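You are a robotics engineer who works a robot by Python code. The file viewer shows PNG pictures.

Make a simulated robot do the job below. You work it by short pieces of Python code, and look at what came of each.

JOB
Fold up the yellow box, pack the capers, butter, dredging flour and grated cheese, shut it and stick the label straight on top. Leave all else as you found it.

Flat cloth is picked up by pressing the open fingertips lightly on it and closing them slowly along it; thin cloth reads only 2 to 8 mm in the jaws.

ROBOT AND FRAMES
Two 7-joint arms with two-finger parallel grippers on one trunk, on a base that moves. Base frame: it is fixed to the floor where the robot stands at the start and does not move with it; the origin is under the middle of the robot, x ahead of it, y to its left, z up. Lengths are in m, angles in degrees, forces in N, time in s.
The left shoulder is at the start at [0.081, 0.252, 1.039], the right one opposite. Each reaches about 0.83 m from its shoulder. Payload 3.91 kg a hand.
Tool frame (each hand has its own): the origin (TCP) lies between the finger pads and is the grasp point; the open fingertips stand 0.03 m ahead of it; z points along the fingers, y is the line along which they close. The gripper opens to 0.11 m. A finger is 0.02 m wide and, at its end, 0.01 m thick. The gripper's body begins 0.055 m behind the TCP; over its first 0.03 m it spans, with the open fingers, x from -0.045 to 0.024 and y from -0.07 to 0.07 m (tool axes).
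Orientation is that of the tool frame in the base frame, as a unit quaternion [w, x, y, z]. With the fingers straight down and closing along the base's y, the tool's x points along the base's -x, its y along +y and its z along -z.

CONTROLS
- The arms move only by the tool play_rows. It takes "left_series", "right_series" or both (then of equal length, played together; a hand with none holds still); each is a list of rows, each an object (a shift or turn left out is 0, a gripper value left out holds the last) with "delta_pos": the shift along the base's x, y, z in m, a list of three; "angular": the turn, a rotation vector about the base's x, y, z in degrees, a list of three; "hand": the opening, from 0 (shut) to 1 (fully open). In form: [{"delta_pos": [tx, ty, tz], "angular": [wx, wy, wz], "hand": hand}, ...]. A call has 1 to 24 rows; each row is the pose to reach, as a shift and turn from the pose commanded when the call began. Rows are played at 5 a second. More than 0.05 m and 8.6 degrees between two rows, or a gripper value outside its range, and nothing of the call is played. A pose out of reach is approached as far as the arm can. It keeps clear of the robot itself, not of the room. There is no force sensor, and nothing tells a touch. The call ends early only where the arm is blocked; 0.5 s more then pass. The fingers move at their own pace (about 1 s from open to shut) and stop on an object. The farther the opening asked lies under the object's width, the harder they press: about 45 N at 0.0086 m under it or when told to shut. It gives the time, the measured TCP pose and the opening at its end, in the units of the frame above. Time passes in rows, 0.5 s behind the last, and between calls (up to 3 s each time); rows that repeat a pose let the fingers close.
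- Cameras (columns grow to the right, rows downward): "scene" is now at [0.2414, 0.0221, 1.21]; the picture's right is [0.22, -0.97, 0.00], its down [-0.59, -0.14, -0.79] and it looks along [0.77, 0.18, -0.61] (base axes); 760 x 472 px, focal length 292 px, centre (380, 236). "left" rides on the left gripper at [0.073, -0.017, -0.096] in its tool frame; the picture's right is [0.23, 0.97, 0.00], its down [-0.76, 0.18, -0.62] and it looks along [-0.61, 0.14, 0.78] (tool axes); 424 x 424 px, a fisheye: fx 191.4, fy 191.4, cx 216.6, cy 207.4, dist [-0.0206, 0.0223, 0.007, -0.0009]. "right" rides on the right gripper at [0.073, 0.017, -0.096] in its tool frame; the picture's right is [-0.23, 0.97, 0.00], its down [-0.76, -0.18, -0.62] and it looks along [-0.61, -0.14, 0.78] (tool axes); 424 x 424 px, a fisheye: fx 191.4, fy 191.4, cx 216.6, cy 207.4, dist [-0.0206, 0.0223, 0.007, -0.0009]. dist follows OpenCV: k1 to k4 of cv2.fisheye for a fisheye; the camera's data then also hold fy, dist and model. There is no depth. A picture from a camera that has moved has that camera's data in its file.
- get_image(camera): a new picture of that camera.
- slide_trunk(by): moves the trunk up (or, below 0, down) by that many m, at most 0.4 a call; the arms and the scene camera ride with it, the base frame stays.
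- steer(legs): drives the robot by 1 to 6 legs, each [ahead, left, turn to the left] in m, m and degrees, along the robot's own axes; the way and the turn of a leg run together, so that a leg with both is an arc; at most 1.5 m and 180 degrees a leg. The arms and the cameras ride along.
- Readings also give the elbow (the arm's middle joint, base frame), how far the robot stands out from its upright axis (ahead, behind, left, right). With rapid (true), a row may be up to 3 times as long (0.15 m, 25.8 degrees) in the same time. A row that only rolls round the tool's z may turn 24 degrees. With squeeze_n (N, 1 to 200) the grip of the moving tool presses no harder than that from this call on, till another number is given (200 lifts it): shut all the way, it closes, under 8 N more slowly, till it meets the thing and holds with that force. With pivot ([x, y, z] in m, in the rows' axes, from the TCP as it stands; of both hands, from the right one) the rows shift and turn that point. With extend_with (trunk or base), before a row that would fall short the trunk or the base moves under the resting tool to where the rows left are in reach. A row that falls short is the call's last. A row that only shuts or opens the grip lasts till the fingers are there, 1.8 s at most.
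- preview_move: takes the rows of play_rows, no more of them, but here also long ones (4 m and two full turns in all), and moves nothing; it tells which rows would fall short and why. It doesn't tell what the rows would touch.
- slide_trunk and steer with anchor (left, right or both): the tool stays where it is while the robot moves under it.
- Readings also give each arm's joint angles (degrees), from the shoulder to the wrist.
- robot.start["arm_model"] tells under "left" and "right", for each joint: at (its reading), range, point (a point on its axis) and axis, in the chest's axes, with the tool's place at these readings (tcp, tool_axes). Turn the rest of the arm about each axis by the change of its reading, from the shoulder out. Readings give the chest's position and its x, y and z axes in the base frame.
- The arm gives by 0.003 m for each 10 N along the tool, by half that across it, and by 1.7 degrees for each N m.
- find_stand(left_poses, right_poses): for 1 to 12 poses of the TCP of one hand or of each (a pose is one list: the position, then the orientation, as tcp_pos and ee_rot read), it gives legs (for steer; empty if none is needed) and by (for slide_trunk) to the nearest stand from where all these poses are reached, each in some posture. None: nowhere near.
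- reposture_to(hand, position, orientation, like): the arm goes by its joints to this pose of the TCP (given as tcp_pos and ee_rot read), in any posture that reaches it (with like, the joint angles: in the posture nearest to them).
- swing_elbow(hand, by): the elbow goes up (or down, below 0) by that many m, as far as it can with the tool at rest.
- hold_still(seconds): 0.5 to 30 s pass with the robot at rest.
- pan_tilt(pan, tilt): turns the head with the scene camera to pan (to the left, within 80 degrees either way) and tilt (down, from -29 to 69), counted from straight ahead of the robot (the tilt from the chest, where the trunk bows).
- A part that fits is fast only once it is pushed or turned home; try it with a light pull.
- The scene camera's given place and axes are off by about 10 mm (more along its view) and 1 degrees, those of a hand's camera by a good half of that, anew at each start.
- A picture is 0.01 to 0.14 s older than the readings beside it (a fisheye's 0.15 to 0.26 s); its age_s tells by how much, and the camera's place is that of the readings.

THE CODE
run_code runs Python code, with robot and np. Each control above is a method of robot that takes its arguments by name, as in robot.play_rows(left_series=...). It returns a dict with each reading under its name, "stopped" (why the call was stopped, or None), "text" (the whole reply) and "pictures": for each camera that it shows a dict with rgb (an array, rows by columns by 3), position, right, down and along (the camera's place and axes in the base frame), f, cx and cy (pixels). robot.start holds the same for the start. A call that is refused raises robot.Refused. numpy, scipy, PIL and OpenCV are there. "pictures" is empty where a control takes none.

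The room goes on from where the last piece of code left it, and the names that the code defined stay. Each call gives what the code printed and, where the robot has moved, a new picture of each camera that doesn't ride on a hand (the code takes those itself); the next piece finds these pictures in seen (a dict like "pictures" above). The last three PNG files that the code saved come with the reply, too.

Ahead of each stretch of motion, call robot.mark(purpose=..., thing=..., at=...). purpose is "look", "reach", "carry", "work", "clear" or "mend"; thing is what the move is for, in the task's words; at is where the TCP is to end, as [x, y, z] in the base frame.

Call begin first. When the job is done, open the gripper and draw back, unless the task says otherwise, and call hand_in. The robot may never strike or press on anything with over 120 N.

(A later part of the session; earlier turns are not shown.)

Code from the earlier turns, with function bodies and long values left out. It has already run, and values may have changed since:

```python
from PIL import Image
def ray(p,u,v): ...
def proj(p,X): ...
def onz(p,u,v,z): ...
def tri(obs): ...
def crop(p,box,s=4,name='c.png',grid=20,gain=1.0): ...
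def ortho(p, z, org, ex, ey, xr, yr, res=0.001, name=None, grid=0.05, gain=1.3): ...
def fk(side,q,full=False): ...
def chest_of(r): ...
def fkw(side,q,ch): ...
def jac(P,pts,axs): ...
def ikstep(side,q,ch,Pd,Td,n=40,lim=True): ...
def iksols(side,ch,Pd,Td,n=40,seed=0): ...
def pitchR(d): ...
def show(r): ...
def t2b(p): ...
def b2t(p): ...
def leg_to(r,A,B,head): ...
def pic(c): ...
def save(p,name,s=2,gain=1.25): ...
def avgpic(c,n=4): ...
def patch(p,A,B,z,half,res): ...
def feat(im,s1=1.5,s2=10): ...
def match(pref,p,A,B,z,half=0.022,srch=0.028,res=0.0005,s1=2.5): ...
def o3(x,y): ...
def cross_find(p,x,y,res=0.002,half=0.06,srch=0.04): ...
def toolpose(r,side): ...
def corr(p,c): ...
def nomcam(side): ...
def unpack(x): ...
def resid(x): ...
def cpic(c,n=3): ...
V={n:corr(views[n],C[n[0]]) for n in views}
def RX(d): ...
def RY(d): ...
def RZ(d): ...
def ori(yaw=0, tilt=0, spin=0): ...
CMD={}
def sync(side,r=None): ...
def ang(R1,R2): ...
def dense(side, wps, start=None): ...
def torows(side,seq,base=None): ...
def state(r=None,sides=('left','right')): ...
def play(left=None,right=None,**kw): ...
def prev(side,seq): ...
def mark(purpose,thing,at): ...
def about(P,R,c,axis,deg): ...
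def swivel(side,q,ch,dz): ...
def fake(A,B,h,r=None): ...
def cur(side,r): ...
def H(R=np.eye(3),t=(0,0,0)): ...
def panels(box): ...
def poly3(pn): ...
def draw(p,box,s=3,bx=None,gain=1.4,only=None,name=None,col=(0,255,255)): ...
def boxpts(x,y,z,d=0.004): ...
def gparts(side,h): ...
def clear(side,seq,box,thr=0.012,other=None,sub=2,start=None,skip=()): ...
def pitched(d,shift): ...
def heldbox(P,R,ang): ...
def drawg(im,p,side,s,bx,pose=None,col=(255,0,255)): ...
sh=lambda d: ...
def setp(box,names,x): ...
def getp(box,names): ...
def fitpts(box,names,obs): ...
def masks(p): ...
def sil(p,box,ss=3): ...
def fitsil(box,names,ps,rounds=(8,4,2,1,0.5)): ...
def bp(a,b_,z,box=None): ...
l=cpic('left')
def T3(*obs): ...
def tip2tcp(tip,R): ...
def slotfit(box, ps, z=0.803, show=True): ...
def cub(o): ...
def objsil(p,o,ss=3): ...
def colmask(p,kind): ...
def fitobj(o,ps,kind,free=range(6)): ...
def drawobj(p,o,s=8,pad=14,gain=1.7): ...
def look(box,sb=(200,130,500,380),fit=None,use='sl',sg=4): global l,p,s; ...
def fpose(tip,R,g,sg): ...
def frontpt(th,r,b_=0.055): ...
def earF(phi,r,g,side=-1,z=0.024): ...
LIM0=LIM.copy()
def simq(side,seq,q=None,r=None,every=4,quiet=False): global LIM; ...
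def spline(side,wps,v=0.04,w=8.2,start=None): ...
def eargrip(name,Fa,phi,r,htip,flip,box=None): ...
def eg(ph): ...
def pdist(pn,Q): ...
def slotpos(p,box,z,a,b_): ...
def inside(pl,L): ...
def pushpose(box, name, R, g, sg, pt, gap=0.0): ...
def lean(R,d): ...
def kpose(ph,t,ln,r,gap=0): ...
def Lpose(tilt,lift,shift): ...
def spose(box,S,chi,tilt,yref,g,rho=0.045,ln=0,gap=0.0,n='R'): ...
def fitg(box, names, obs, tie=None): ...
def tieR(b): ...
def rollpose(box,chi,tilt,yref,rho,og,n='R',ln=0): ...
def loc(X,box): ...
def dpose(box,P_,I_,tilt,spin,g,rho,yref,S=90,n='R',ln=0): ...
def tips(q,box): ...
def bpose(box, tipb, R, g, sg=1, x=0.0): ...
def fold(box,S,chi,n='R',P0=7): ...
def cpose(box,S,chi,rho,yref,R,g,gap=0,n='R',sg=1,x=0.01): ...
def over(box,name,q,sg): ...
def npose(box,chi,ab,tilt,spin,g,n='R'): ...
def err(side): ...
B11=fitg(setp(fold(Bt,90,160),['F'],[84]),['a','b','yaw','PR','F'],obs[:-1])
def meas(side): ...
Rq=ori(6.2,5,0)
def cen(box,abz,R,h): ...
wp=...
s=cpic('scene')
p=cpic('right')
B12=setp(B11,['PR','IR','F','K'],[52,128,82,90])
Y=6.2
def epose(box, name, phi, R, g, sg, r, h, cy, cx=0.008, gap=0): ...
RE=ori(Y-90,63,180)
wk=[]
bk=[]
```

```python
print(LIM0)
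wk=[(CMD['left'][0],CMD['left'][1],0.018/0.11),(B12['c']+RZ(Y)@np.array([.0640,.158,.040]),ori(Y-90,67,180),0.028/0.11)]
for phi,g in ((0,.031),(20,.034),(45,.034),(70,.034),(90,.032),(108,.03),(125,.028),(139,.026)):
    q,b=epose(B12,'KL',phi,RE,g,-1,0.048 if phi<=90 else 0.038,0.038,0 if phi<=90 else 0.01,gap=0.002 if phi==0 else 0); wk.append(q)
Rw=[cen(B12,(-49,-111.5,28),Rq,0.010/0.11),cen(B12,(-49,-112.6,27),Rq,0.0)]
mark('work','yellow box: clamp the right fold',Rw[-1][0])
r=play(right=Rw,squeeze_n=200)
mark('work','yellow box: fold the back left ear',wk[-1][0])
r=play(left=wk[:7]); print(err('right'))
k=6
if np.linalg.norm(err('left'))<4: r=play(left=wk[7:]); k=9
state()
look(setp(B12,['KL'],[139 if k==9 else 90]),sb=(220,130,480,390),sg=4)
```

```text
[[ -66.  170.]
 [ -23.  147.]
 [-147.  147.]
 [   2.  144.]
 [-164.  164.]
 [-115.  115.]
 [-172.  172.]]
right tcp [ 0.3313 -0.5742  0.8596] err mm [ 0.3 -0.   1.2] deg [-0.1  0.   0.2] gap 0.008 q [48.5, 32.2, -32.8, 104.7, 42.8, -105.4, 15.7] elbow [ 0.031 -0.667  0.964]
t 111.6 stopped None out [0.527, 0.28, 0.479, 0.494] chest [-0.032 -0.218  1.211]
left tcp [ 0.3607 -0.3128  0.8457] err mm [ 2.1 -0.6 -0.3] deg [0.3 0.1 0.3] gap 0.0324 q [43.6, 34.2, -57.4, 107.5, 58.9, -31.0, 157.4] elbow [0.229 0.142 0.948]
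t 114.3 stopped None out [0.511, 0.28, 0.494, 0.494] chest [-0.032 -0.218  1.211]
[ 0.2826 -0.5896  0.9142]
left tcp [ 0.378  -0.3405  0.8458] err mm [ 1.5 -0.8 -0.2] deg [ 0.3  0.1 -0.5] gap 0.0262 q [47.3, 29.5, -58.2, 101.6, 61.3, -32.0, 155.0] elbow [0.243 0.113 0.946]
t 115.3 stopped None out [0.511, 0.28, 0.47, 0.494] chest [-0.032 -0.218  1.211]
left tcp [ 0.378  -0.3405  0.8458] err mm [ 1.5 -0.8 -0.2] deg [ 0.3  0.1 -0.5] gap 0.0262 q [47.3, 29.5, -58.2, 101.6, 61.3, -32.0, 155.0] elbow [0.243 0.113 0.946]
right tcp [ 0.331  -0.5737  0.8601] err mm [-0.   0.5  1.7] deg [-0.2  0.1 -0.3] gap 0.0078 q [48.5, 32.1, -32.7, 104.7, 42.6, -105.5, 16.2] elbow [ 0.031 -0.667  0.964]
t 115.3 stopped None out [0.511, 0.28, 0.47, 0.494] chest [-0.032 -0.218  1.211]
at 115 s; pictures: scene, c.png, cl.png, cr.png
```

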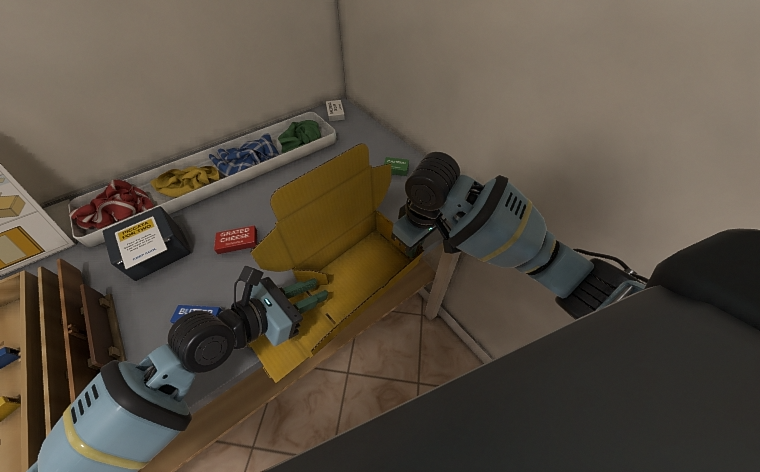

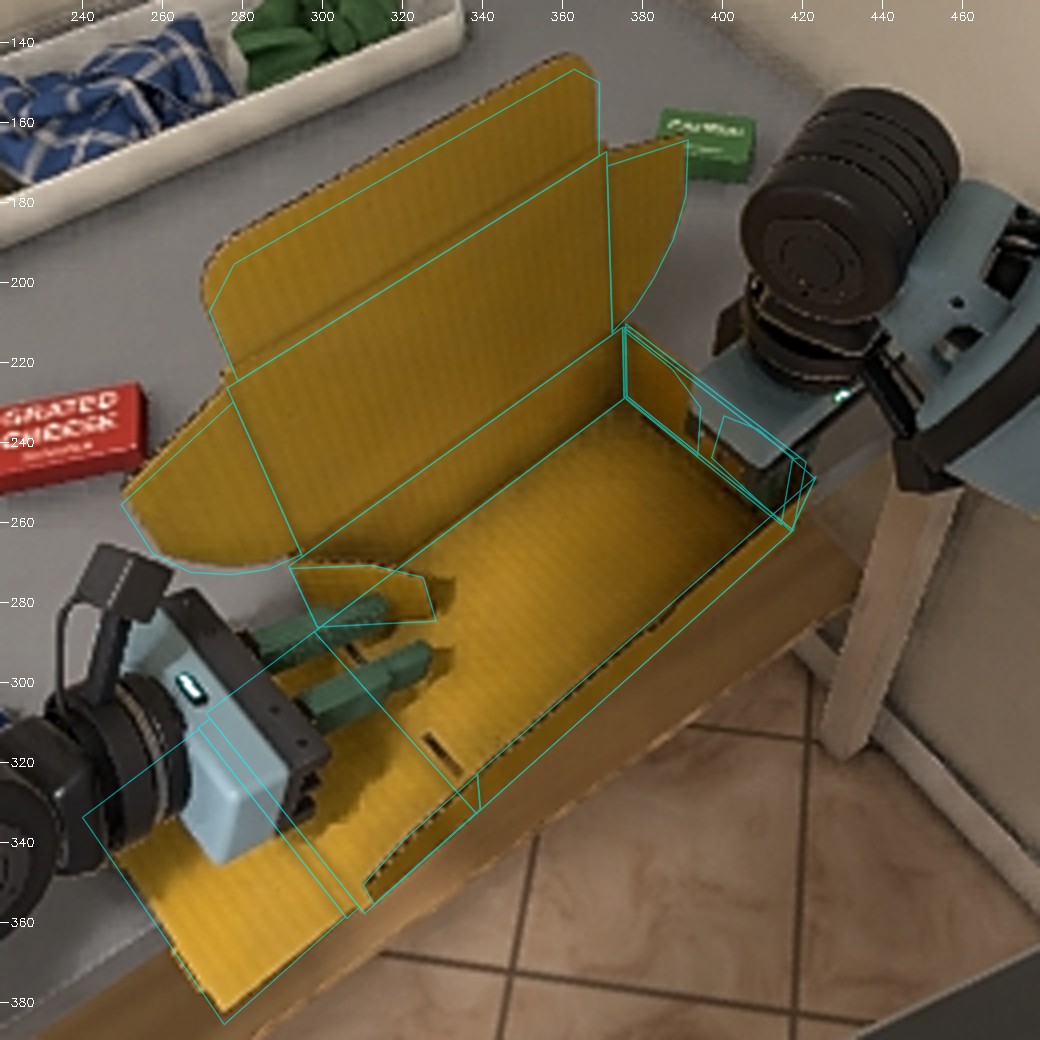

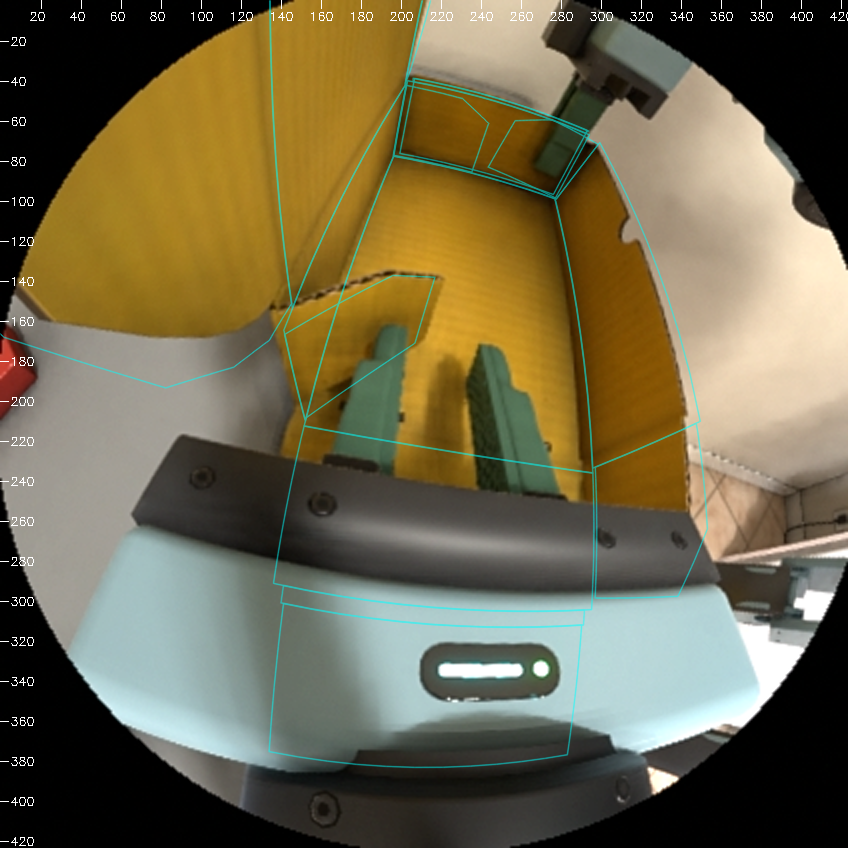

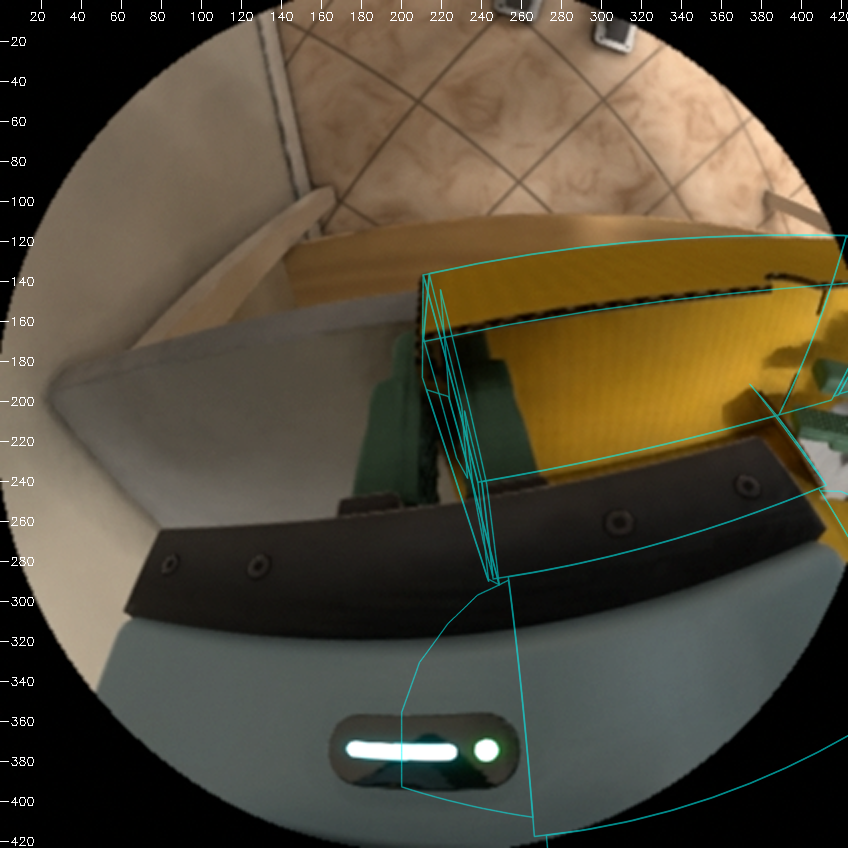

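```python
def epose2(box,name,phi,R,g,sg,r,h,cy,cx=0.008,gap=0):
    b=setp(box,[name],[phi]); M,pl=panels(b)[name]; ys=np.sign(pl[1][1])
    X=M[:3,:3]@np.array([r,ys*h,-0.0015])+M[:3,3]; q=(X-R@np.array([cx,sg*(g/2+cy),0.03]),R,g/0.11)
    o=max(over(b,name,q,1),over(b,name,q,-1))
    return (q[0]-M[:3,2]*((o if o>-0.5 else 0)+gap),R,g/0.11),b
def btcp(box,abz,R,g): return (box['c']+RZ(box['yaw'])@(np.array(abz)*1e-3),R,g/0.11)
B13=setp(B12,['KL','K','a','yaw'],[76,88.5,370.8,6.1])
for hd in (-80,-70):
    RF=ori(Y+hd,63,180); wf=[];bf=[]
    for abz,h_,g in (((0,150,48),-87,.02),((-16,192,52),-83,.01),((-48,218,52),hd,.0),((-86,218,50),hd,0)):
        wf.append(btcp(B13,abz,ori(Y+h_,63,180),g)); bf.append(B13)
    for phi in (0,20,45,70,90,108,125,139):
        q,b=epose2(B13,'FL',phi,RF,0.0,-1 if phi<=90 else 1,0.051 if phi<=90 else 0.034,0.038,0.01,gap=0.003 if phi==0 else 0); wf.append(q); bf.append(b)
    print(hd,[tips(q,B13)[0].tolist() for q in wf])
    clear('left',wf,bf,thr=0.008,sub=2,other=CMD['right']); simq('left',wf,every=2)
```

```text
-80 [[-9.0, 123.0, 34.0], [-18.0, 165.0, 38.0], [-43.0, 192.0, 38.0], [-81.0, 192.0, 36.0], [-88.0, 166.0, 30.0], [-68.0, 163.0, 33.0], [-49.0, 152.0, 35.0], [-37.0, 134.0, 37.0], [-33.0, 120.0, 38.0], [-32.0, 109.0, 35.0], [-36.0, 100.0, 34.0], [-41.0, 94.0, 34.0]]
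0 [ 0.355 -0.308  0.85 ] f-:KL -1
4 [ 0.258 -0.275  0.845] f-:FL -1
5 [ 0.278 -0.276  0.848] f+:FL 8 f-:FL -1
6 [ 0.298 -0.285  0.85 ] f+:FL 5 f-:FL -1
7 [ 0.313 -0.302  0.852] f+:FL 1 f-:FL -1
8 [ 0.318 -0.315  0.853] f+:FL -1 f-:FL 1
9 [ 0.32  -0.326  0.85 ] f+:FL -1 f-:FL 4
10 [ 0.317 -0.335  0.85 ] f+:FL -0 f-:FL 7
11 [ 0.313 -0.342  0.849] f+:FL -0
1 [ 0.334 -0.267  0.854] [ 32.  39. -50. 119.  44. -31. 170.] elbow [0.18 0.18 0.94] wrist [ 0.3  -0.1   0.94] 
3 [ 0.262 -0.249  0.852] [ 13.  37. -42. 129.  29. -35. 172.] elbow [0.09 0.2  0.92] wrist [ 0.21 -0.09  0.94] 
5 [ 0.278 -0.276  0.848] [ 17.  32. -44. 125.  29. -37. 171.] elbow [0.11 0.17 0.91] wrist [ 0.23 -0.11  0.93] 
7 [ 0.313 -0.302  0.852] [ 24.  28. -45. 119.  33. -39. 170.] elbow [0.14 0.14 0.9 ] wrist [ 0.27 -0.14  0.94] 
9 [ 0.32  -0.326  0.85 ] [ 27.  24. -46. 116.  32. -40. 170.] elbow [0.15 0.12 0.9 ] wrist [ 0.27 -0.16  0.94] 
11 [ 0.313 -0.342  0.849] [ 26.  21. -47. 115.  29. -41. 171.] elbow [0.14 0.1  0.89] wrist [ 0.27 -0.18  0.94] 
-70 [[-9.0, 123.0, 34.0], [-18.0, 165.0, 38.0], [-39.0, 193.0, 38.0], [-77.0, 193.0, 36.0], [-88.0, 164.0, 30.0], [-68.0, 161.0, 33.0], [-49.0, 150.0, 35.0], [-37.0, 132.0, 37.0], [-33.0, 121.0, 38.0], [-33.0, 111.0, 35.0], [-37.0, 102.0, 34.0], [-42.0, 95.0, 34.0]]
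0 [ 0.355 -0.308  0.85 ] f-:KL -1
4 [ 0.254 -0.279  0.845] f+:FL 6 f-:FL -1
5 [ 0.274 -0.279  0.848] f+:FL 7 f-:FL -1
6 [ 0.294 -0.289  0.85 ] f+:FL 3 f-:FL -1
7 [ 0.308 -0.305  0.852] f+:FL -1 f-:FL -1
8 [ 0.313 -0.316  0.853] f+:FL -1 f-:FL 3
9 [ 0.315 -0.326  0.85 ] f+:FL -1 f-:FL 6
10 [ 0.312 -0.336  0.85 ] f+:FL -0 f-:FL 8
11 [ 0.307 -0.343  0.849] f+:FL -0 f+:F 7
1 [ 0.334 -0.267  0.854] [ 32.  39. -50. 119.  44. -31. 170.] elbow [0.18 0.18 0.94] wrist [ 0.3  -0.1   0.94] 
3 [ 0.262 -0.249  0.852] [  1.  25. -34. 131.  18. -39. 171.] elbow [0.02 0.16 0.9 ] wrist [ 0.19 -0.1   0.94] 
5 [ 0.274 -0.279  0.848] [  6.  20. -36. 127.  17. -41. 170.] elbow [0.03 0.13 0.89] wrist [ 0.2  -0.13  0.93] 
7 [ 0.308 -0.305  0.852] [ 13.  17. -36. 122.  19. -44. 171.] elbow [0.06 0.1  0.88] wrist [ 0.23 -0.15  0.94] 
9 [ 0.315 -0.326  0.85 ] [ 15.  13. -37. 118.  17. -44. 170.] elbow [0.07 0.08 0.88] wrist [ 0.24 -0.17  0.94] 
11 [ 0.307 -0.343  0.849] [ 15.  11. -39. 117.  15. -45. 170.] elbow [0.06 0.06 0.87] wrist [ 0.23 -0.19  0.94]
at 115 s; pictures: none, as the robot has not moved
```

```python
def roll(R,d): return R@RZ(d)
def frontpath(hd,ro):
    RF=roll(ori(Y+hd,63,180),ro); wf=[];bf=[]
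    for abz,h_,g,f in (((3,150,48),-88,.02,.2),((-14,190,53),-86,.01,.5),((-48,216,55),hd,.0,.8),((-88,216,53),hd,0,1)):
        wf.append(btcp(B13,abz,roll(ori(Y+h_,63,180),ro*f),g)); bf.append(B13)
    for phi in (0,20,45,70,90,108,125,139):
        q,b=epose2(B13,'FL',phi,RF,0.0,-1 if phi<=90 else 1,0.051 if phi<=90 else 0.034,0.040,0.01,gap=0.003 if phi==0 else 0); wf.append(q); bf.append(b)
    return wf,bf
for hd,ro in ((-84,0),(-84,-14),(-84,14)):
    wf,bf=frontpath(hd,ro); print(hd,ro,np.round(wf[-1][1][:,1],2)); simq('left',wf,every=4); prev('left',wf)
```

```text
-84 0 [-0.98 -0.21 -0.  ]
3 [ 0.26  -0.251  0.854] [ 18.  40. -47. 129.  33. -33. 172.] elbow [0.12 0.21 0.94] wrist [ 0.22 -0.09  0.94] 
7 [ 0.314 -0.301  0.854] [ 30.  33. -50. 118.  38. -36. 170.] elbow [0.17 0.15 0.92] wrist [ 0.28 -0.14  0.94] 
11 [ 0.315 -0.342  0.851] [ 32.  25. -51. 114.  35. -38. 171.] elbow [0.17 0.11 0.91] wrist [ 0.28 -0.18  0.94] 
every row is in reach
-84 -14 [-0.93 -0.31  0.22]
3 [ 0.26  -0.251  0.854] [ 10.  33. -36. 129.  40. -40. 171.] elbow [0.08 0.18 0.92] wrist [ 0.22 -0.09  0.94] 
7 [ 0.313 -0.302  0.857] [ 22.  25. -39. 119.  42. -44. 171.] elbow [0.12 0.13 0.9 ] wrist [ 0.28 -0.14  0.94] 
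11 [ 0.313 -0.341  0.849] [ 24.  18. -41. 114.  38. -44. 172.] elbow [0.12 0.09 0.89] wrist [ 0.28 -0.18  0.94] 
every row is in reach
-84 14 [-0.97 -0.1  -0.22]
3 [ 0.26  -0.251  0.854] [ 22.  42. -51. 129.  30. -31. 163.] elbow [0.14 0.21 0.94] wrist [ 0.22 -0.09  0.94] 
7 [ 0.316 -0.299  0.852] [ 34.  35. -54. 118.  37. -33. 161.] elbow [0.19 0.16 0.93] wrist [ 0.28 -0.13  0.94] 
11 [ 0.317 -0.343  0.853] [ 36.  27. -55. 114.  33. -36. 162.] elbow [0.19 0.12 0.91] wrist [ 0.28 -0.18  0.94] 
every row is in reach
at 115 s; pictures: scene
```

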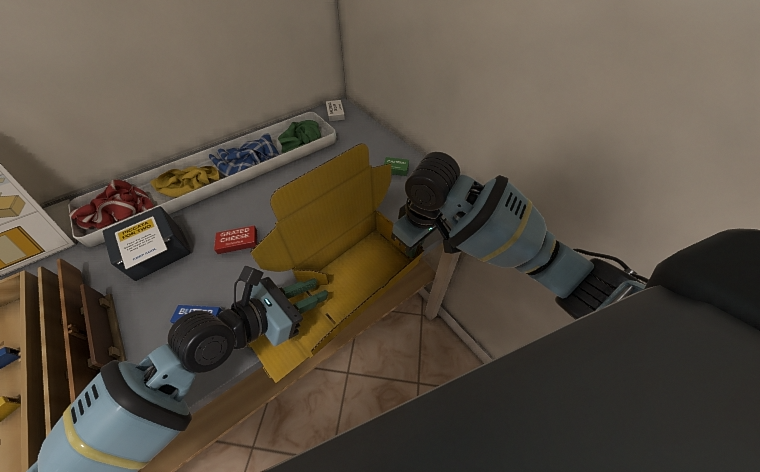

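```python
wf,bf=frontpath(-84,12)
clear('left',wf,bf,thr=0.007,sub=2,other=CMD['right'],skip=('FL',))
print([round(np.linalg.norm(b[0]-a[0]),3) for a,b in zip([CMD['left']]+wf[:-1],wf)])
mark('work','yellow box: fold the front left ear',wf[-1][0])
r=play(left=wf[:7]); k=6; print(err('right'))
if np.linalg.norm(err('left'))<4: r=play(left=wf[7:]); k=11
state()
look(bf[k],sb=(220,130,480,390),sg=4)
```

```text
0 [ 0.358 -0.307  0.85 ] f+:KL 7 f-:KL -1
[np.float64(0.038), np.float64(0.044), np.float64(0.043), np.float64(0.04), np.float64(0.024), np.float64(0.021), np.float64(0.022), np.float64(0.022), np.float64(0.018), np.float64(0.011), np.float64(0.01), np.float64(0.008)]
left tcp [ 0.3024 -0.2829  0.8496] err mm [ 0.8 -0.2 -1.2] deg [ 0.1 -0.  -0.1] gap 0.0 q [21.2, 30.7, -41.6, 121.3, 41.6, -39.4, 148.8] elbow [0.13  0.157 0.905]
t 117.1 stopped None out [0.511, 0.28, 0.482, 0.494] chest [-0.032 -0.219  1.211]
[-0.1142 -0.1395  1.7142]
left tcp [ 0.318  -0.3434  0.8522] err mm [ 1.7 -0.3 -0.7] deg [ 0.1 -0.1 -0. ] gap 0.0 q [27.4, 20.7, -44.4, 114.0, 37.1, -43.1, 150.5] elbow [0.146 0.094 0.892]
t 118.5 stopped None out [0.511, 0.28, 0.423, 0.495] chest [-0.032 -0.218  1.211]
left tcp [ 0.318  -0.3434  0.8522] err mm [ 1.7 -0.3 -0.7] deg [ 0.1 -0.1 -0. ] gap 0.0 q [27.4, 20.7, -44.4, 114.0, 37.1, -43.1, 150.5] elbow [0.146 0.094 0.892]
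right tcp [ 0.3307 -0.5737  0.8601] err mm [-0.3  0.5  1.7] deg [-0.2  0.1  0.2] gap 0.0078 q [48.6, 32.2, -32.8, 104.8, 42.7, -105.5, 15.7] elbow [ 0.031 -0.669  0.963]
t 118.5 stopped None out [0.511, 0.28, 0.423, 0.495] chest [-0.032 -0.218  1.211]
at 119 s; pictures: scene, c.png, cl.png, cr.png
```

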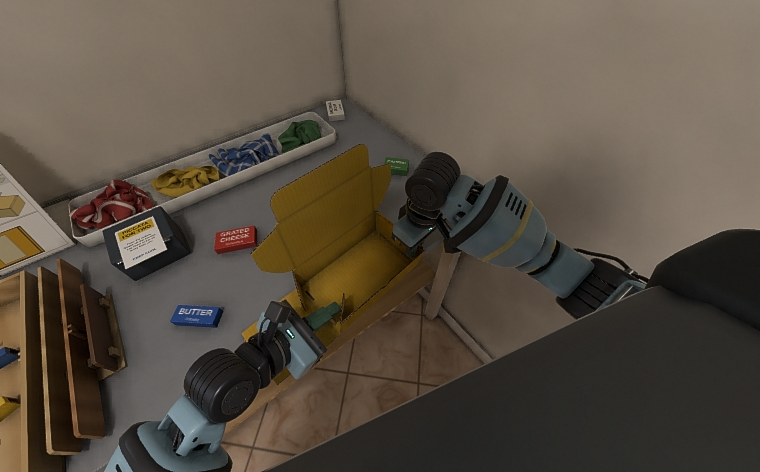

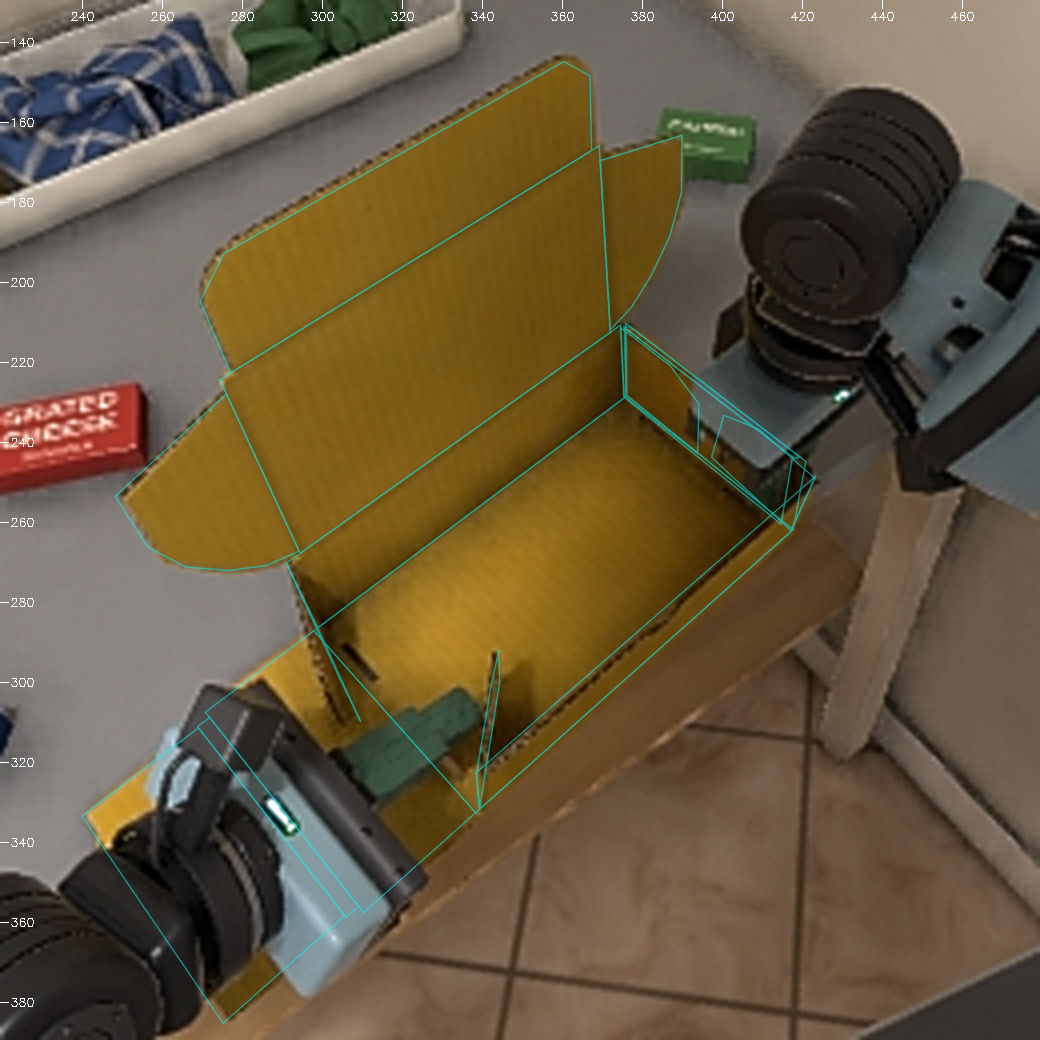

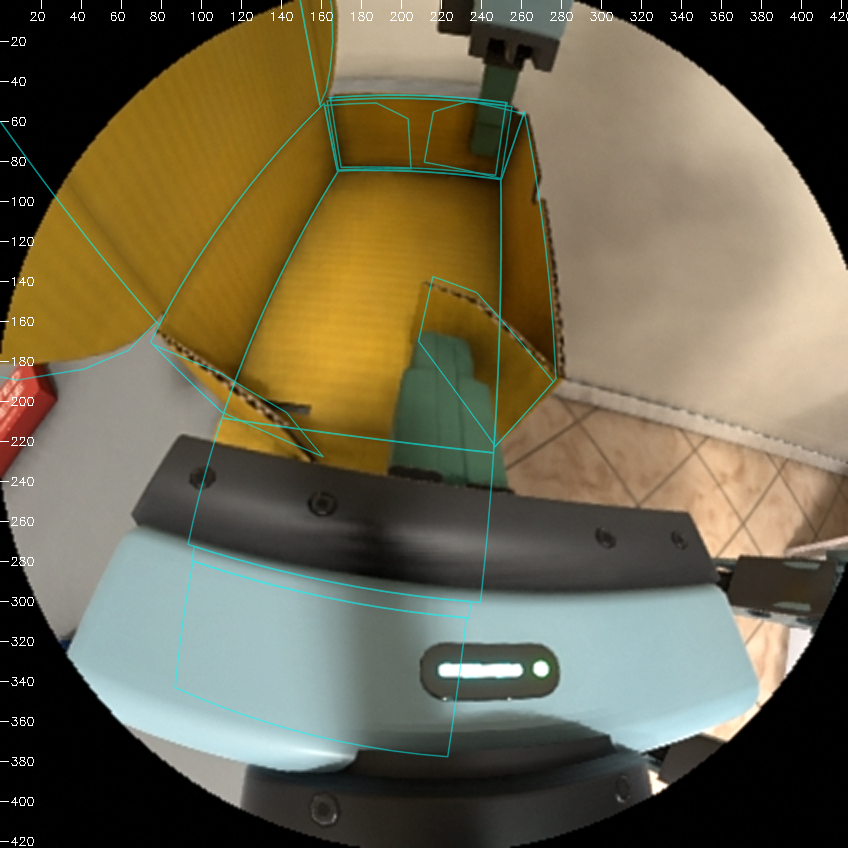

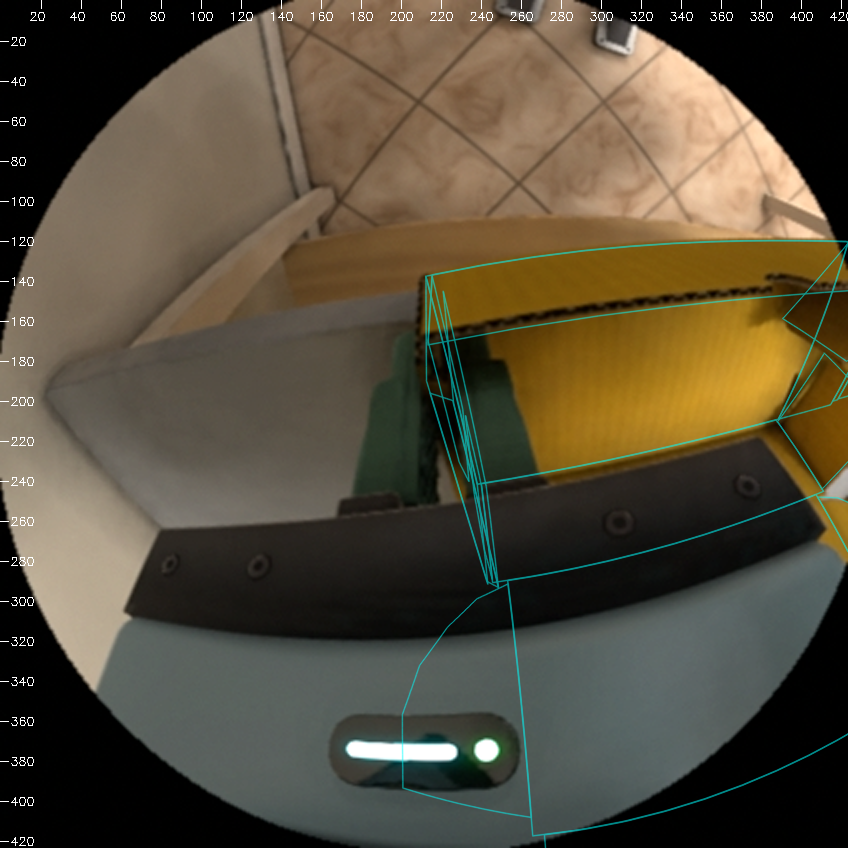

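```python
B14=setp(B13,['KL','FL','K','F'],[70,71,88.7,82.5])
def RLp(t,ro,hd=-90): return roll(ori(Y+hd,t,180),ro)
wl=[cen(B14,(-33,114,48),RLp(64,11,-84),0),cen(B14,(-24,128,72),RLp(68,8,-86),0.005/0.11),cen(B14,(-10,118,86),RLp(72,3,-88),0.04/0.11),cen(B14,(-4,107,82),RLp(75,-2,-90),0.07/0.11),cen(B14,(-4,106,75),RLp(75,-3),0.076/0.11)]
for q in wl: print(tips(q,B14))
clear('left',wl,B14,thr=0.008,sub=2,other=CMD['right']); simq('left',wl,every=2)
mark('reach','yellow box: left ears',wl[-1][0])
r=play(left=wl)
look(B14,sb=(250,240,390,370),sg=7)
im=draw(l,B14,s=3,bx=(50,60,370,300),gain=1.5); drawg(im,l,'left',3,(50,60,370,300)); Image.fromarray(im).save('cl.png')
```

```text
[array([-33., 114.,  48.]), array([-33., 114.,  48.])]
[array([-26., 128.,  72.]), array([-22., 128.,  72.])]
[array([-30., 118.,  85.]), array([ 10., 118.,  87.])]
[array([-39., 107.,  83.]), array([ 31., 107.,  81.])]
[array([-42., 105.,  77.]), array([ 34., 107.,  73.])]
0 [ 0.32  -0.32   0.863] f+:FL -1 f-:FL -1
1 [ 0.328 -0.305  0.885] f+:FL -1 f-:FL -1
2 [ 0.344 -0.312  0.897] f+:FL 0
4 [ 0.352 -0.323  0.884] f+:FL 4 f-:KL 2
1 [ 0.328 -0.305  0.885] [ 28.  29. -41. 119.  50. -38. 149.] elbow [0.16 0.14 0.91] wrist [ 0.3  -0.13  0.96] 
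3 [ 0.352 -0.322  0.891] [ 33.  28. -43. 110.  70. -32. 141.] elbow [0.18 0.13 0.92] wrist [ 0.33 -0.14  0.94] 
4 [ 0.352 -0.323  0.884] [ 33.  28. -44. 109.  71. -31. 140.] elbow [0.18 0.13 0.91] wrist [ 0.33 -0.14  0.93] 
left tcp [ 0.3532 -0.324   0.8828] err mm [ 0.8 -1.1 -1.5] deg [ 0.1  0.2 -0.2] gap 0.0761 q [32.7, 27.9, -43.3, 109.3, 71.4, -31.6, 140.5] elbow [0.18  0.127 0.91 ]
t 119.9 stopped None out [0.511, 0.28, 0.466, 0.494] chest [-0.032 -0.218  1.211]
at 120 s; pictures: scene, c.png, cr.png, cl.png
```

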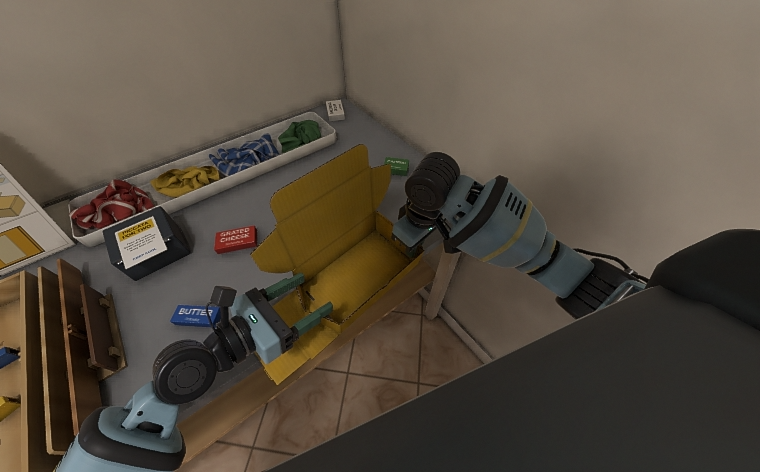

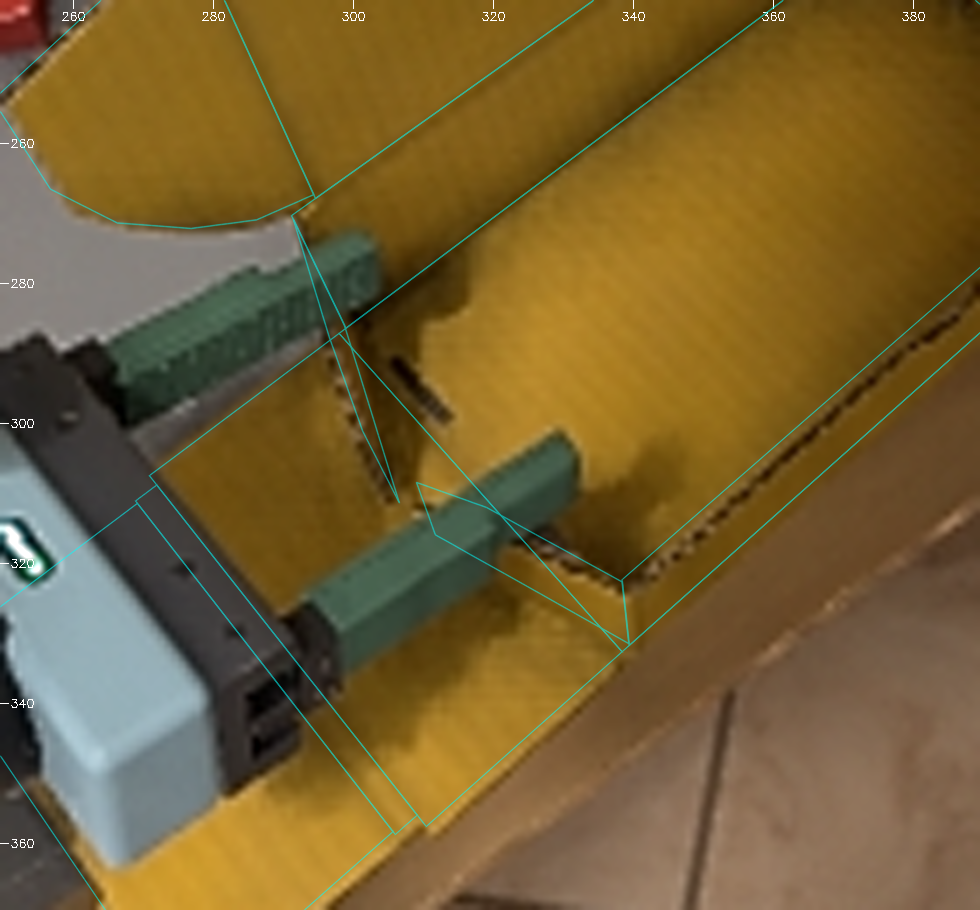

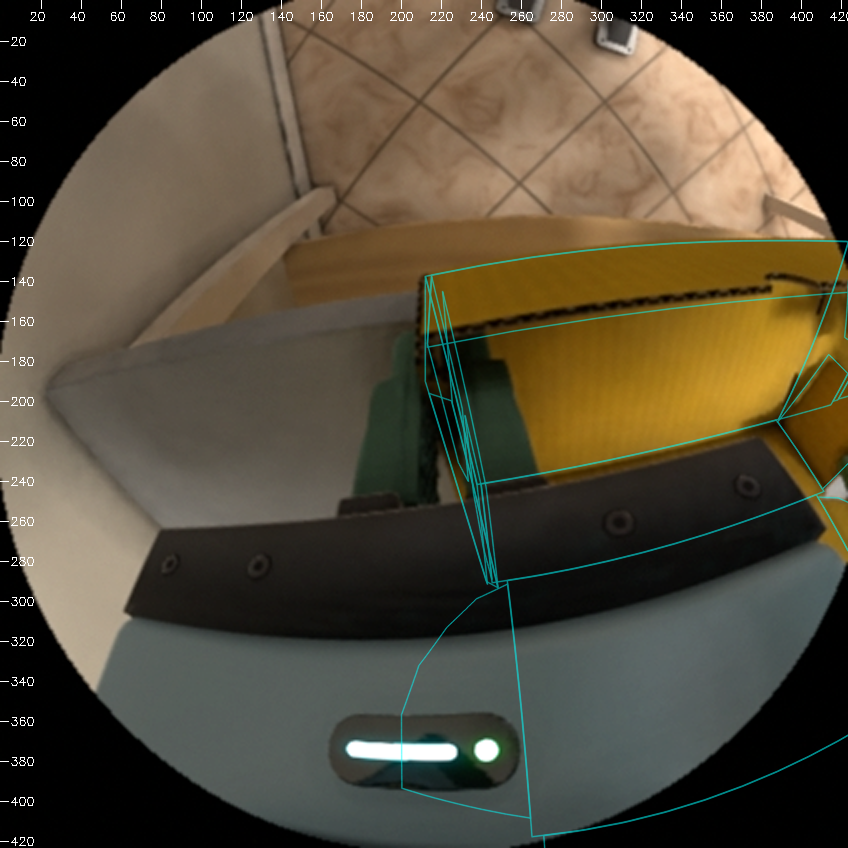

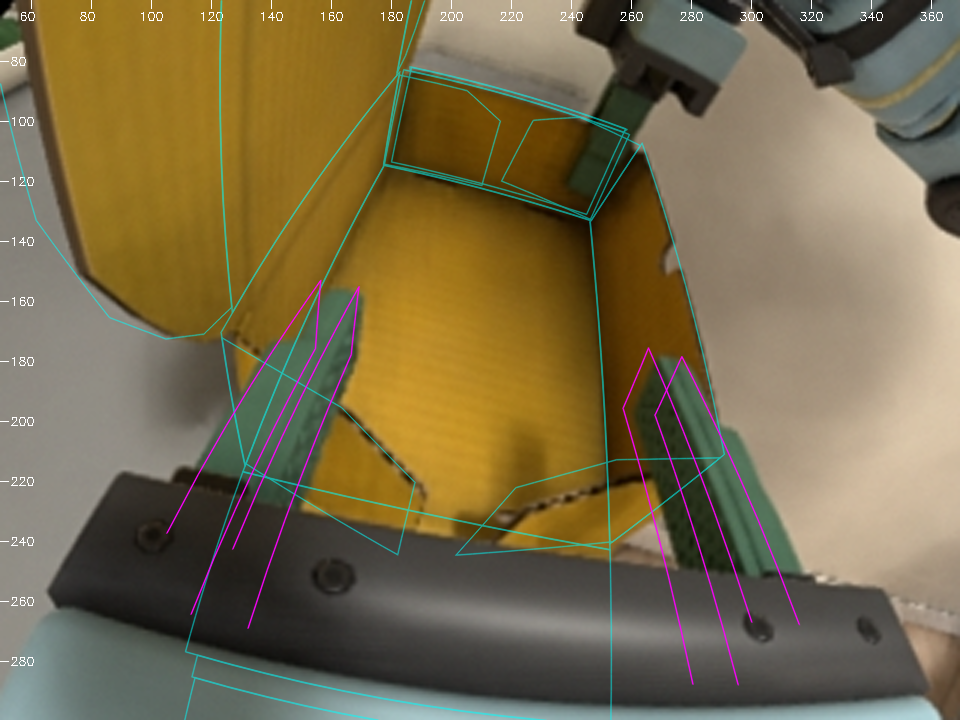

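```python
wl=[cen(B14,(-4,106,72),RLp(75,-3),0.076/0.11),cen(B14,(-4,106,70.5),RLp(75,-3),0.076/0.11),cen(B14,(-2.8,106,68.5),RLp(75,-2),0.070/0.11),cen(B14,(-1.5,106,66.5),RLp(75,-1),0.064/0.11),cen(B14,(-0.7,106,65),RLp(75,0),0.059/0.11)]
Ro=cen(B12,(-49,-111.3,28.5),Rq,0.0125/0.11)
mark('work','yellow box: front and back walls upright',wl[-1][0])
r=play(left=wl,right=[CMD['right'][:],Ro,Ro,Ro,Ro])
B15=setp(B14,['F','K','FL','KL'],[90,90,62,68])
look(B15,sb=(220,130,480,390),sg=4)
crop(p,(150,110,300,260),s=7,name='cr.png',gain=2.8)
```

```text
left tcp [ 0.3558 -0.3238  0.8779] err mm [ 0.1 -1.3  3.6] deg [-0.5 -0.5  0.1] gap 0.0582 q [33.0, 28.2, -44.1, 107.8, 73.9, -29.8, 134.3] elbow [0.181 0.128 0.912]
right tcp [ 0.3301 -0.5735  0.8591] err mm [-0.8 -0.7 -0.8] deg [-0.  -0.   0.2] gap 0.014 q [48.3, 32.3, -32.6, 105.0, 42.9, -105.3, 15.7] elbow [ 0.034 -0.669  0.961]
t 121.2 stopped None out [0.51, 0.28, 0.467, 0.495] chest [-0.033 -0.218  1.211]
at 121 s; pictures: scene, c.png, cl.png, cr.png
```

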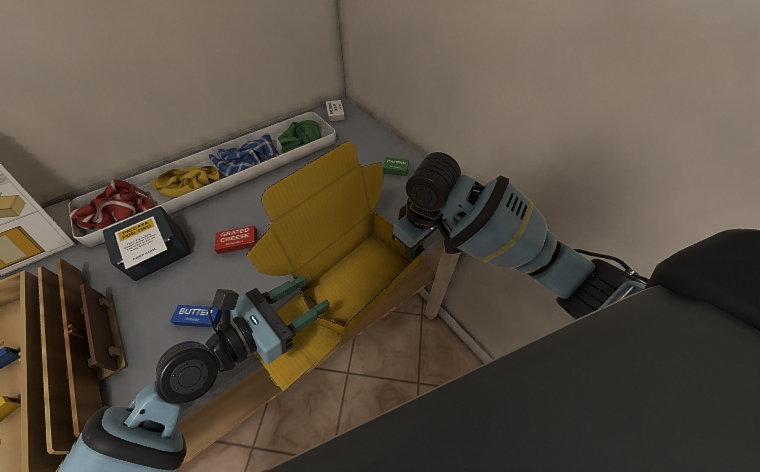

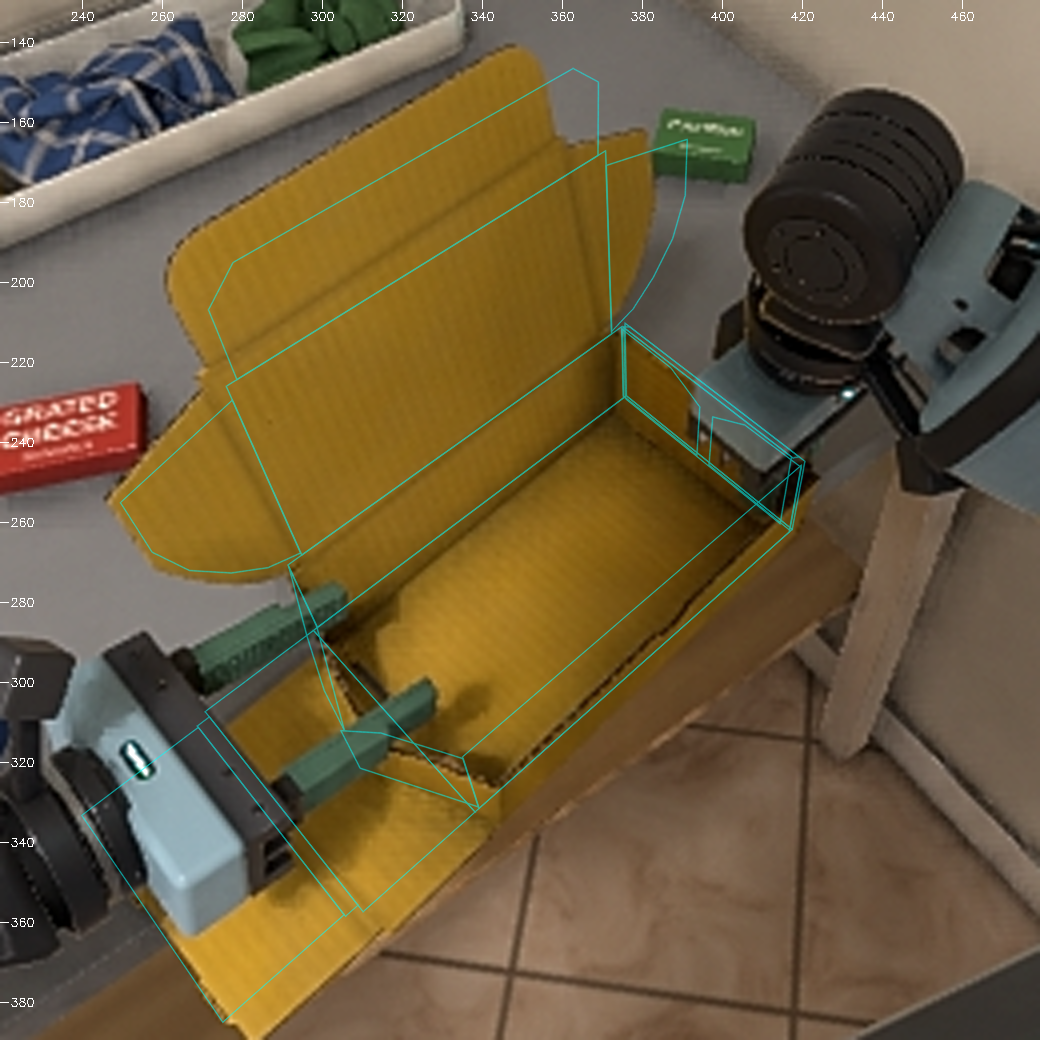

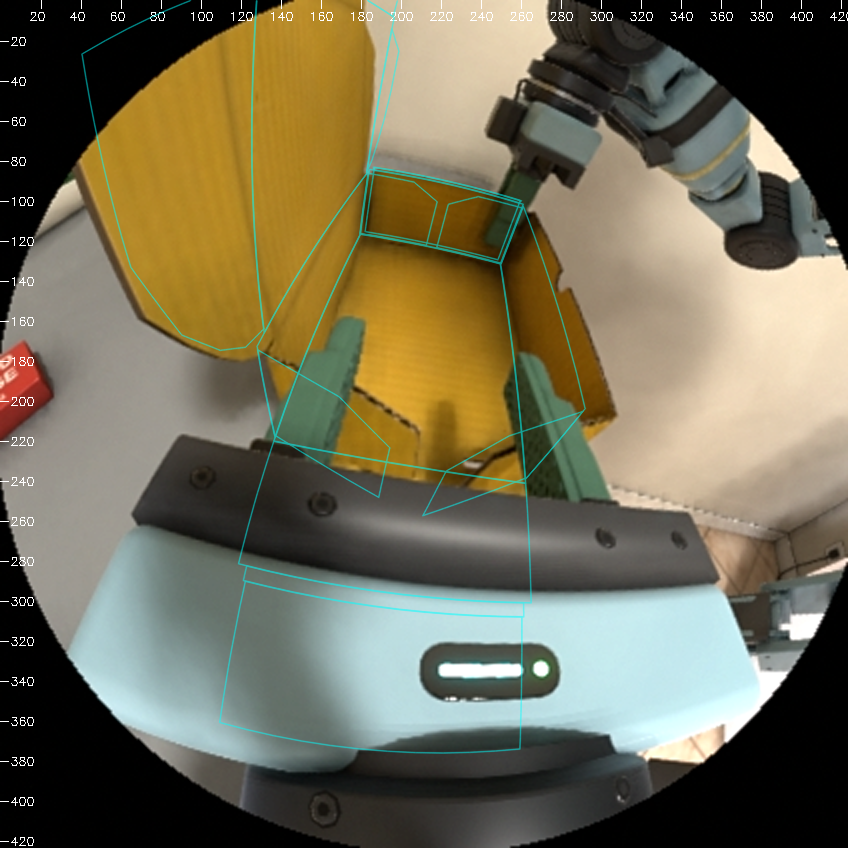

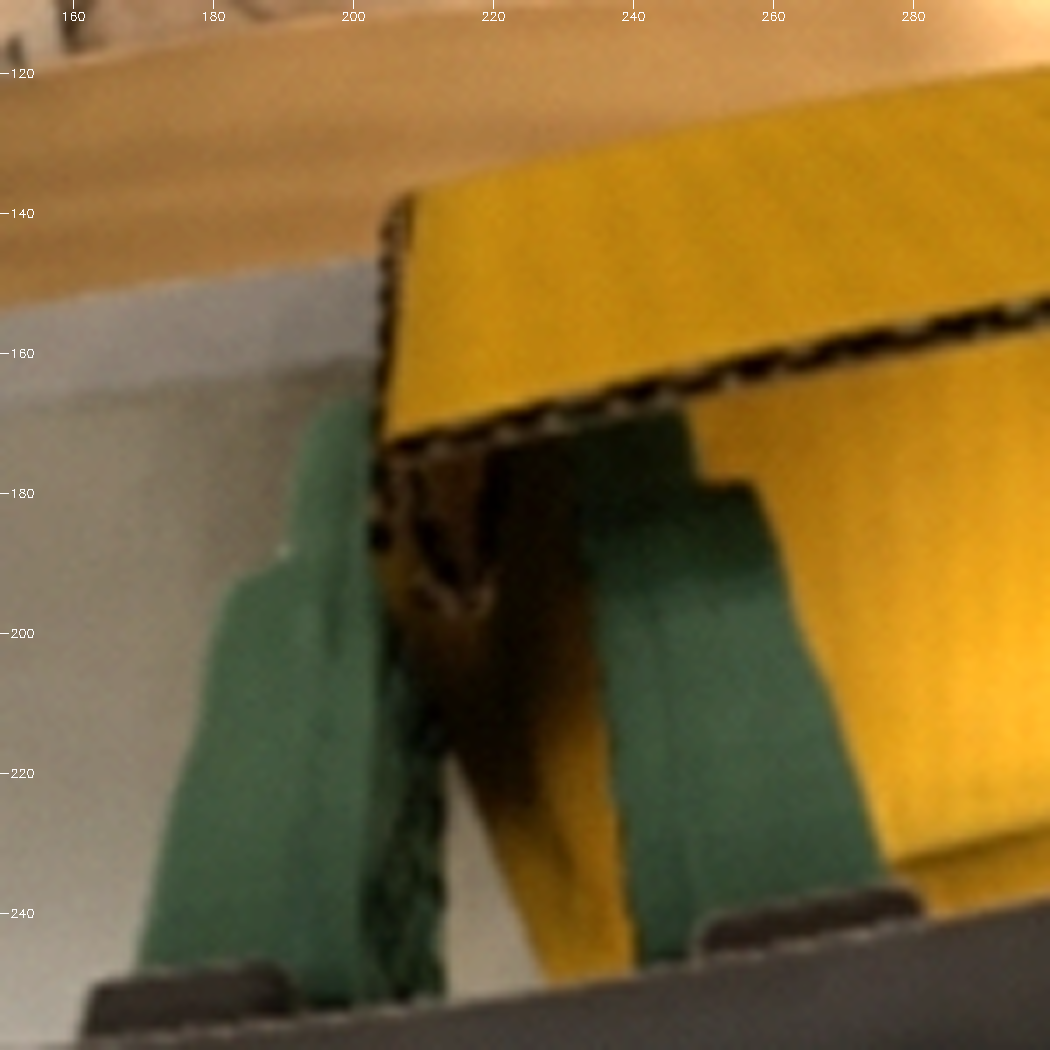

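```python
crop(s,(270,255,370,355),s=10,name='c.png',gain=1.6)
crop(l,(110,150,330,260),s=5,name='cl.png',gain=1.4)
crop(s,(340,135,440,270),s=7,name='c2.png',gain=1.8)
```

```text
at 121 s; pictures: c.png, cl.png, c2.png
```

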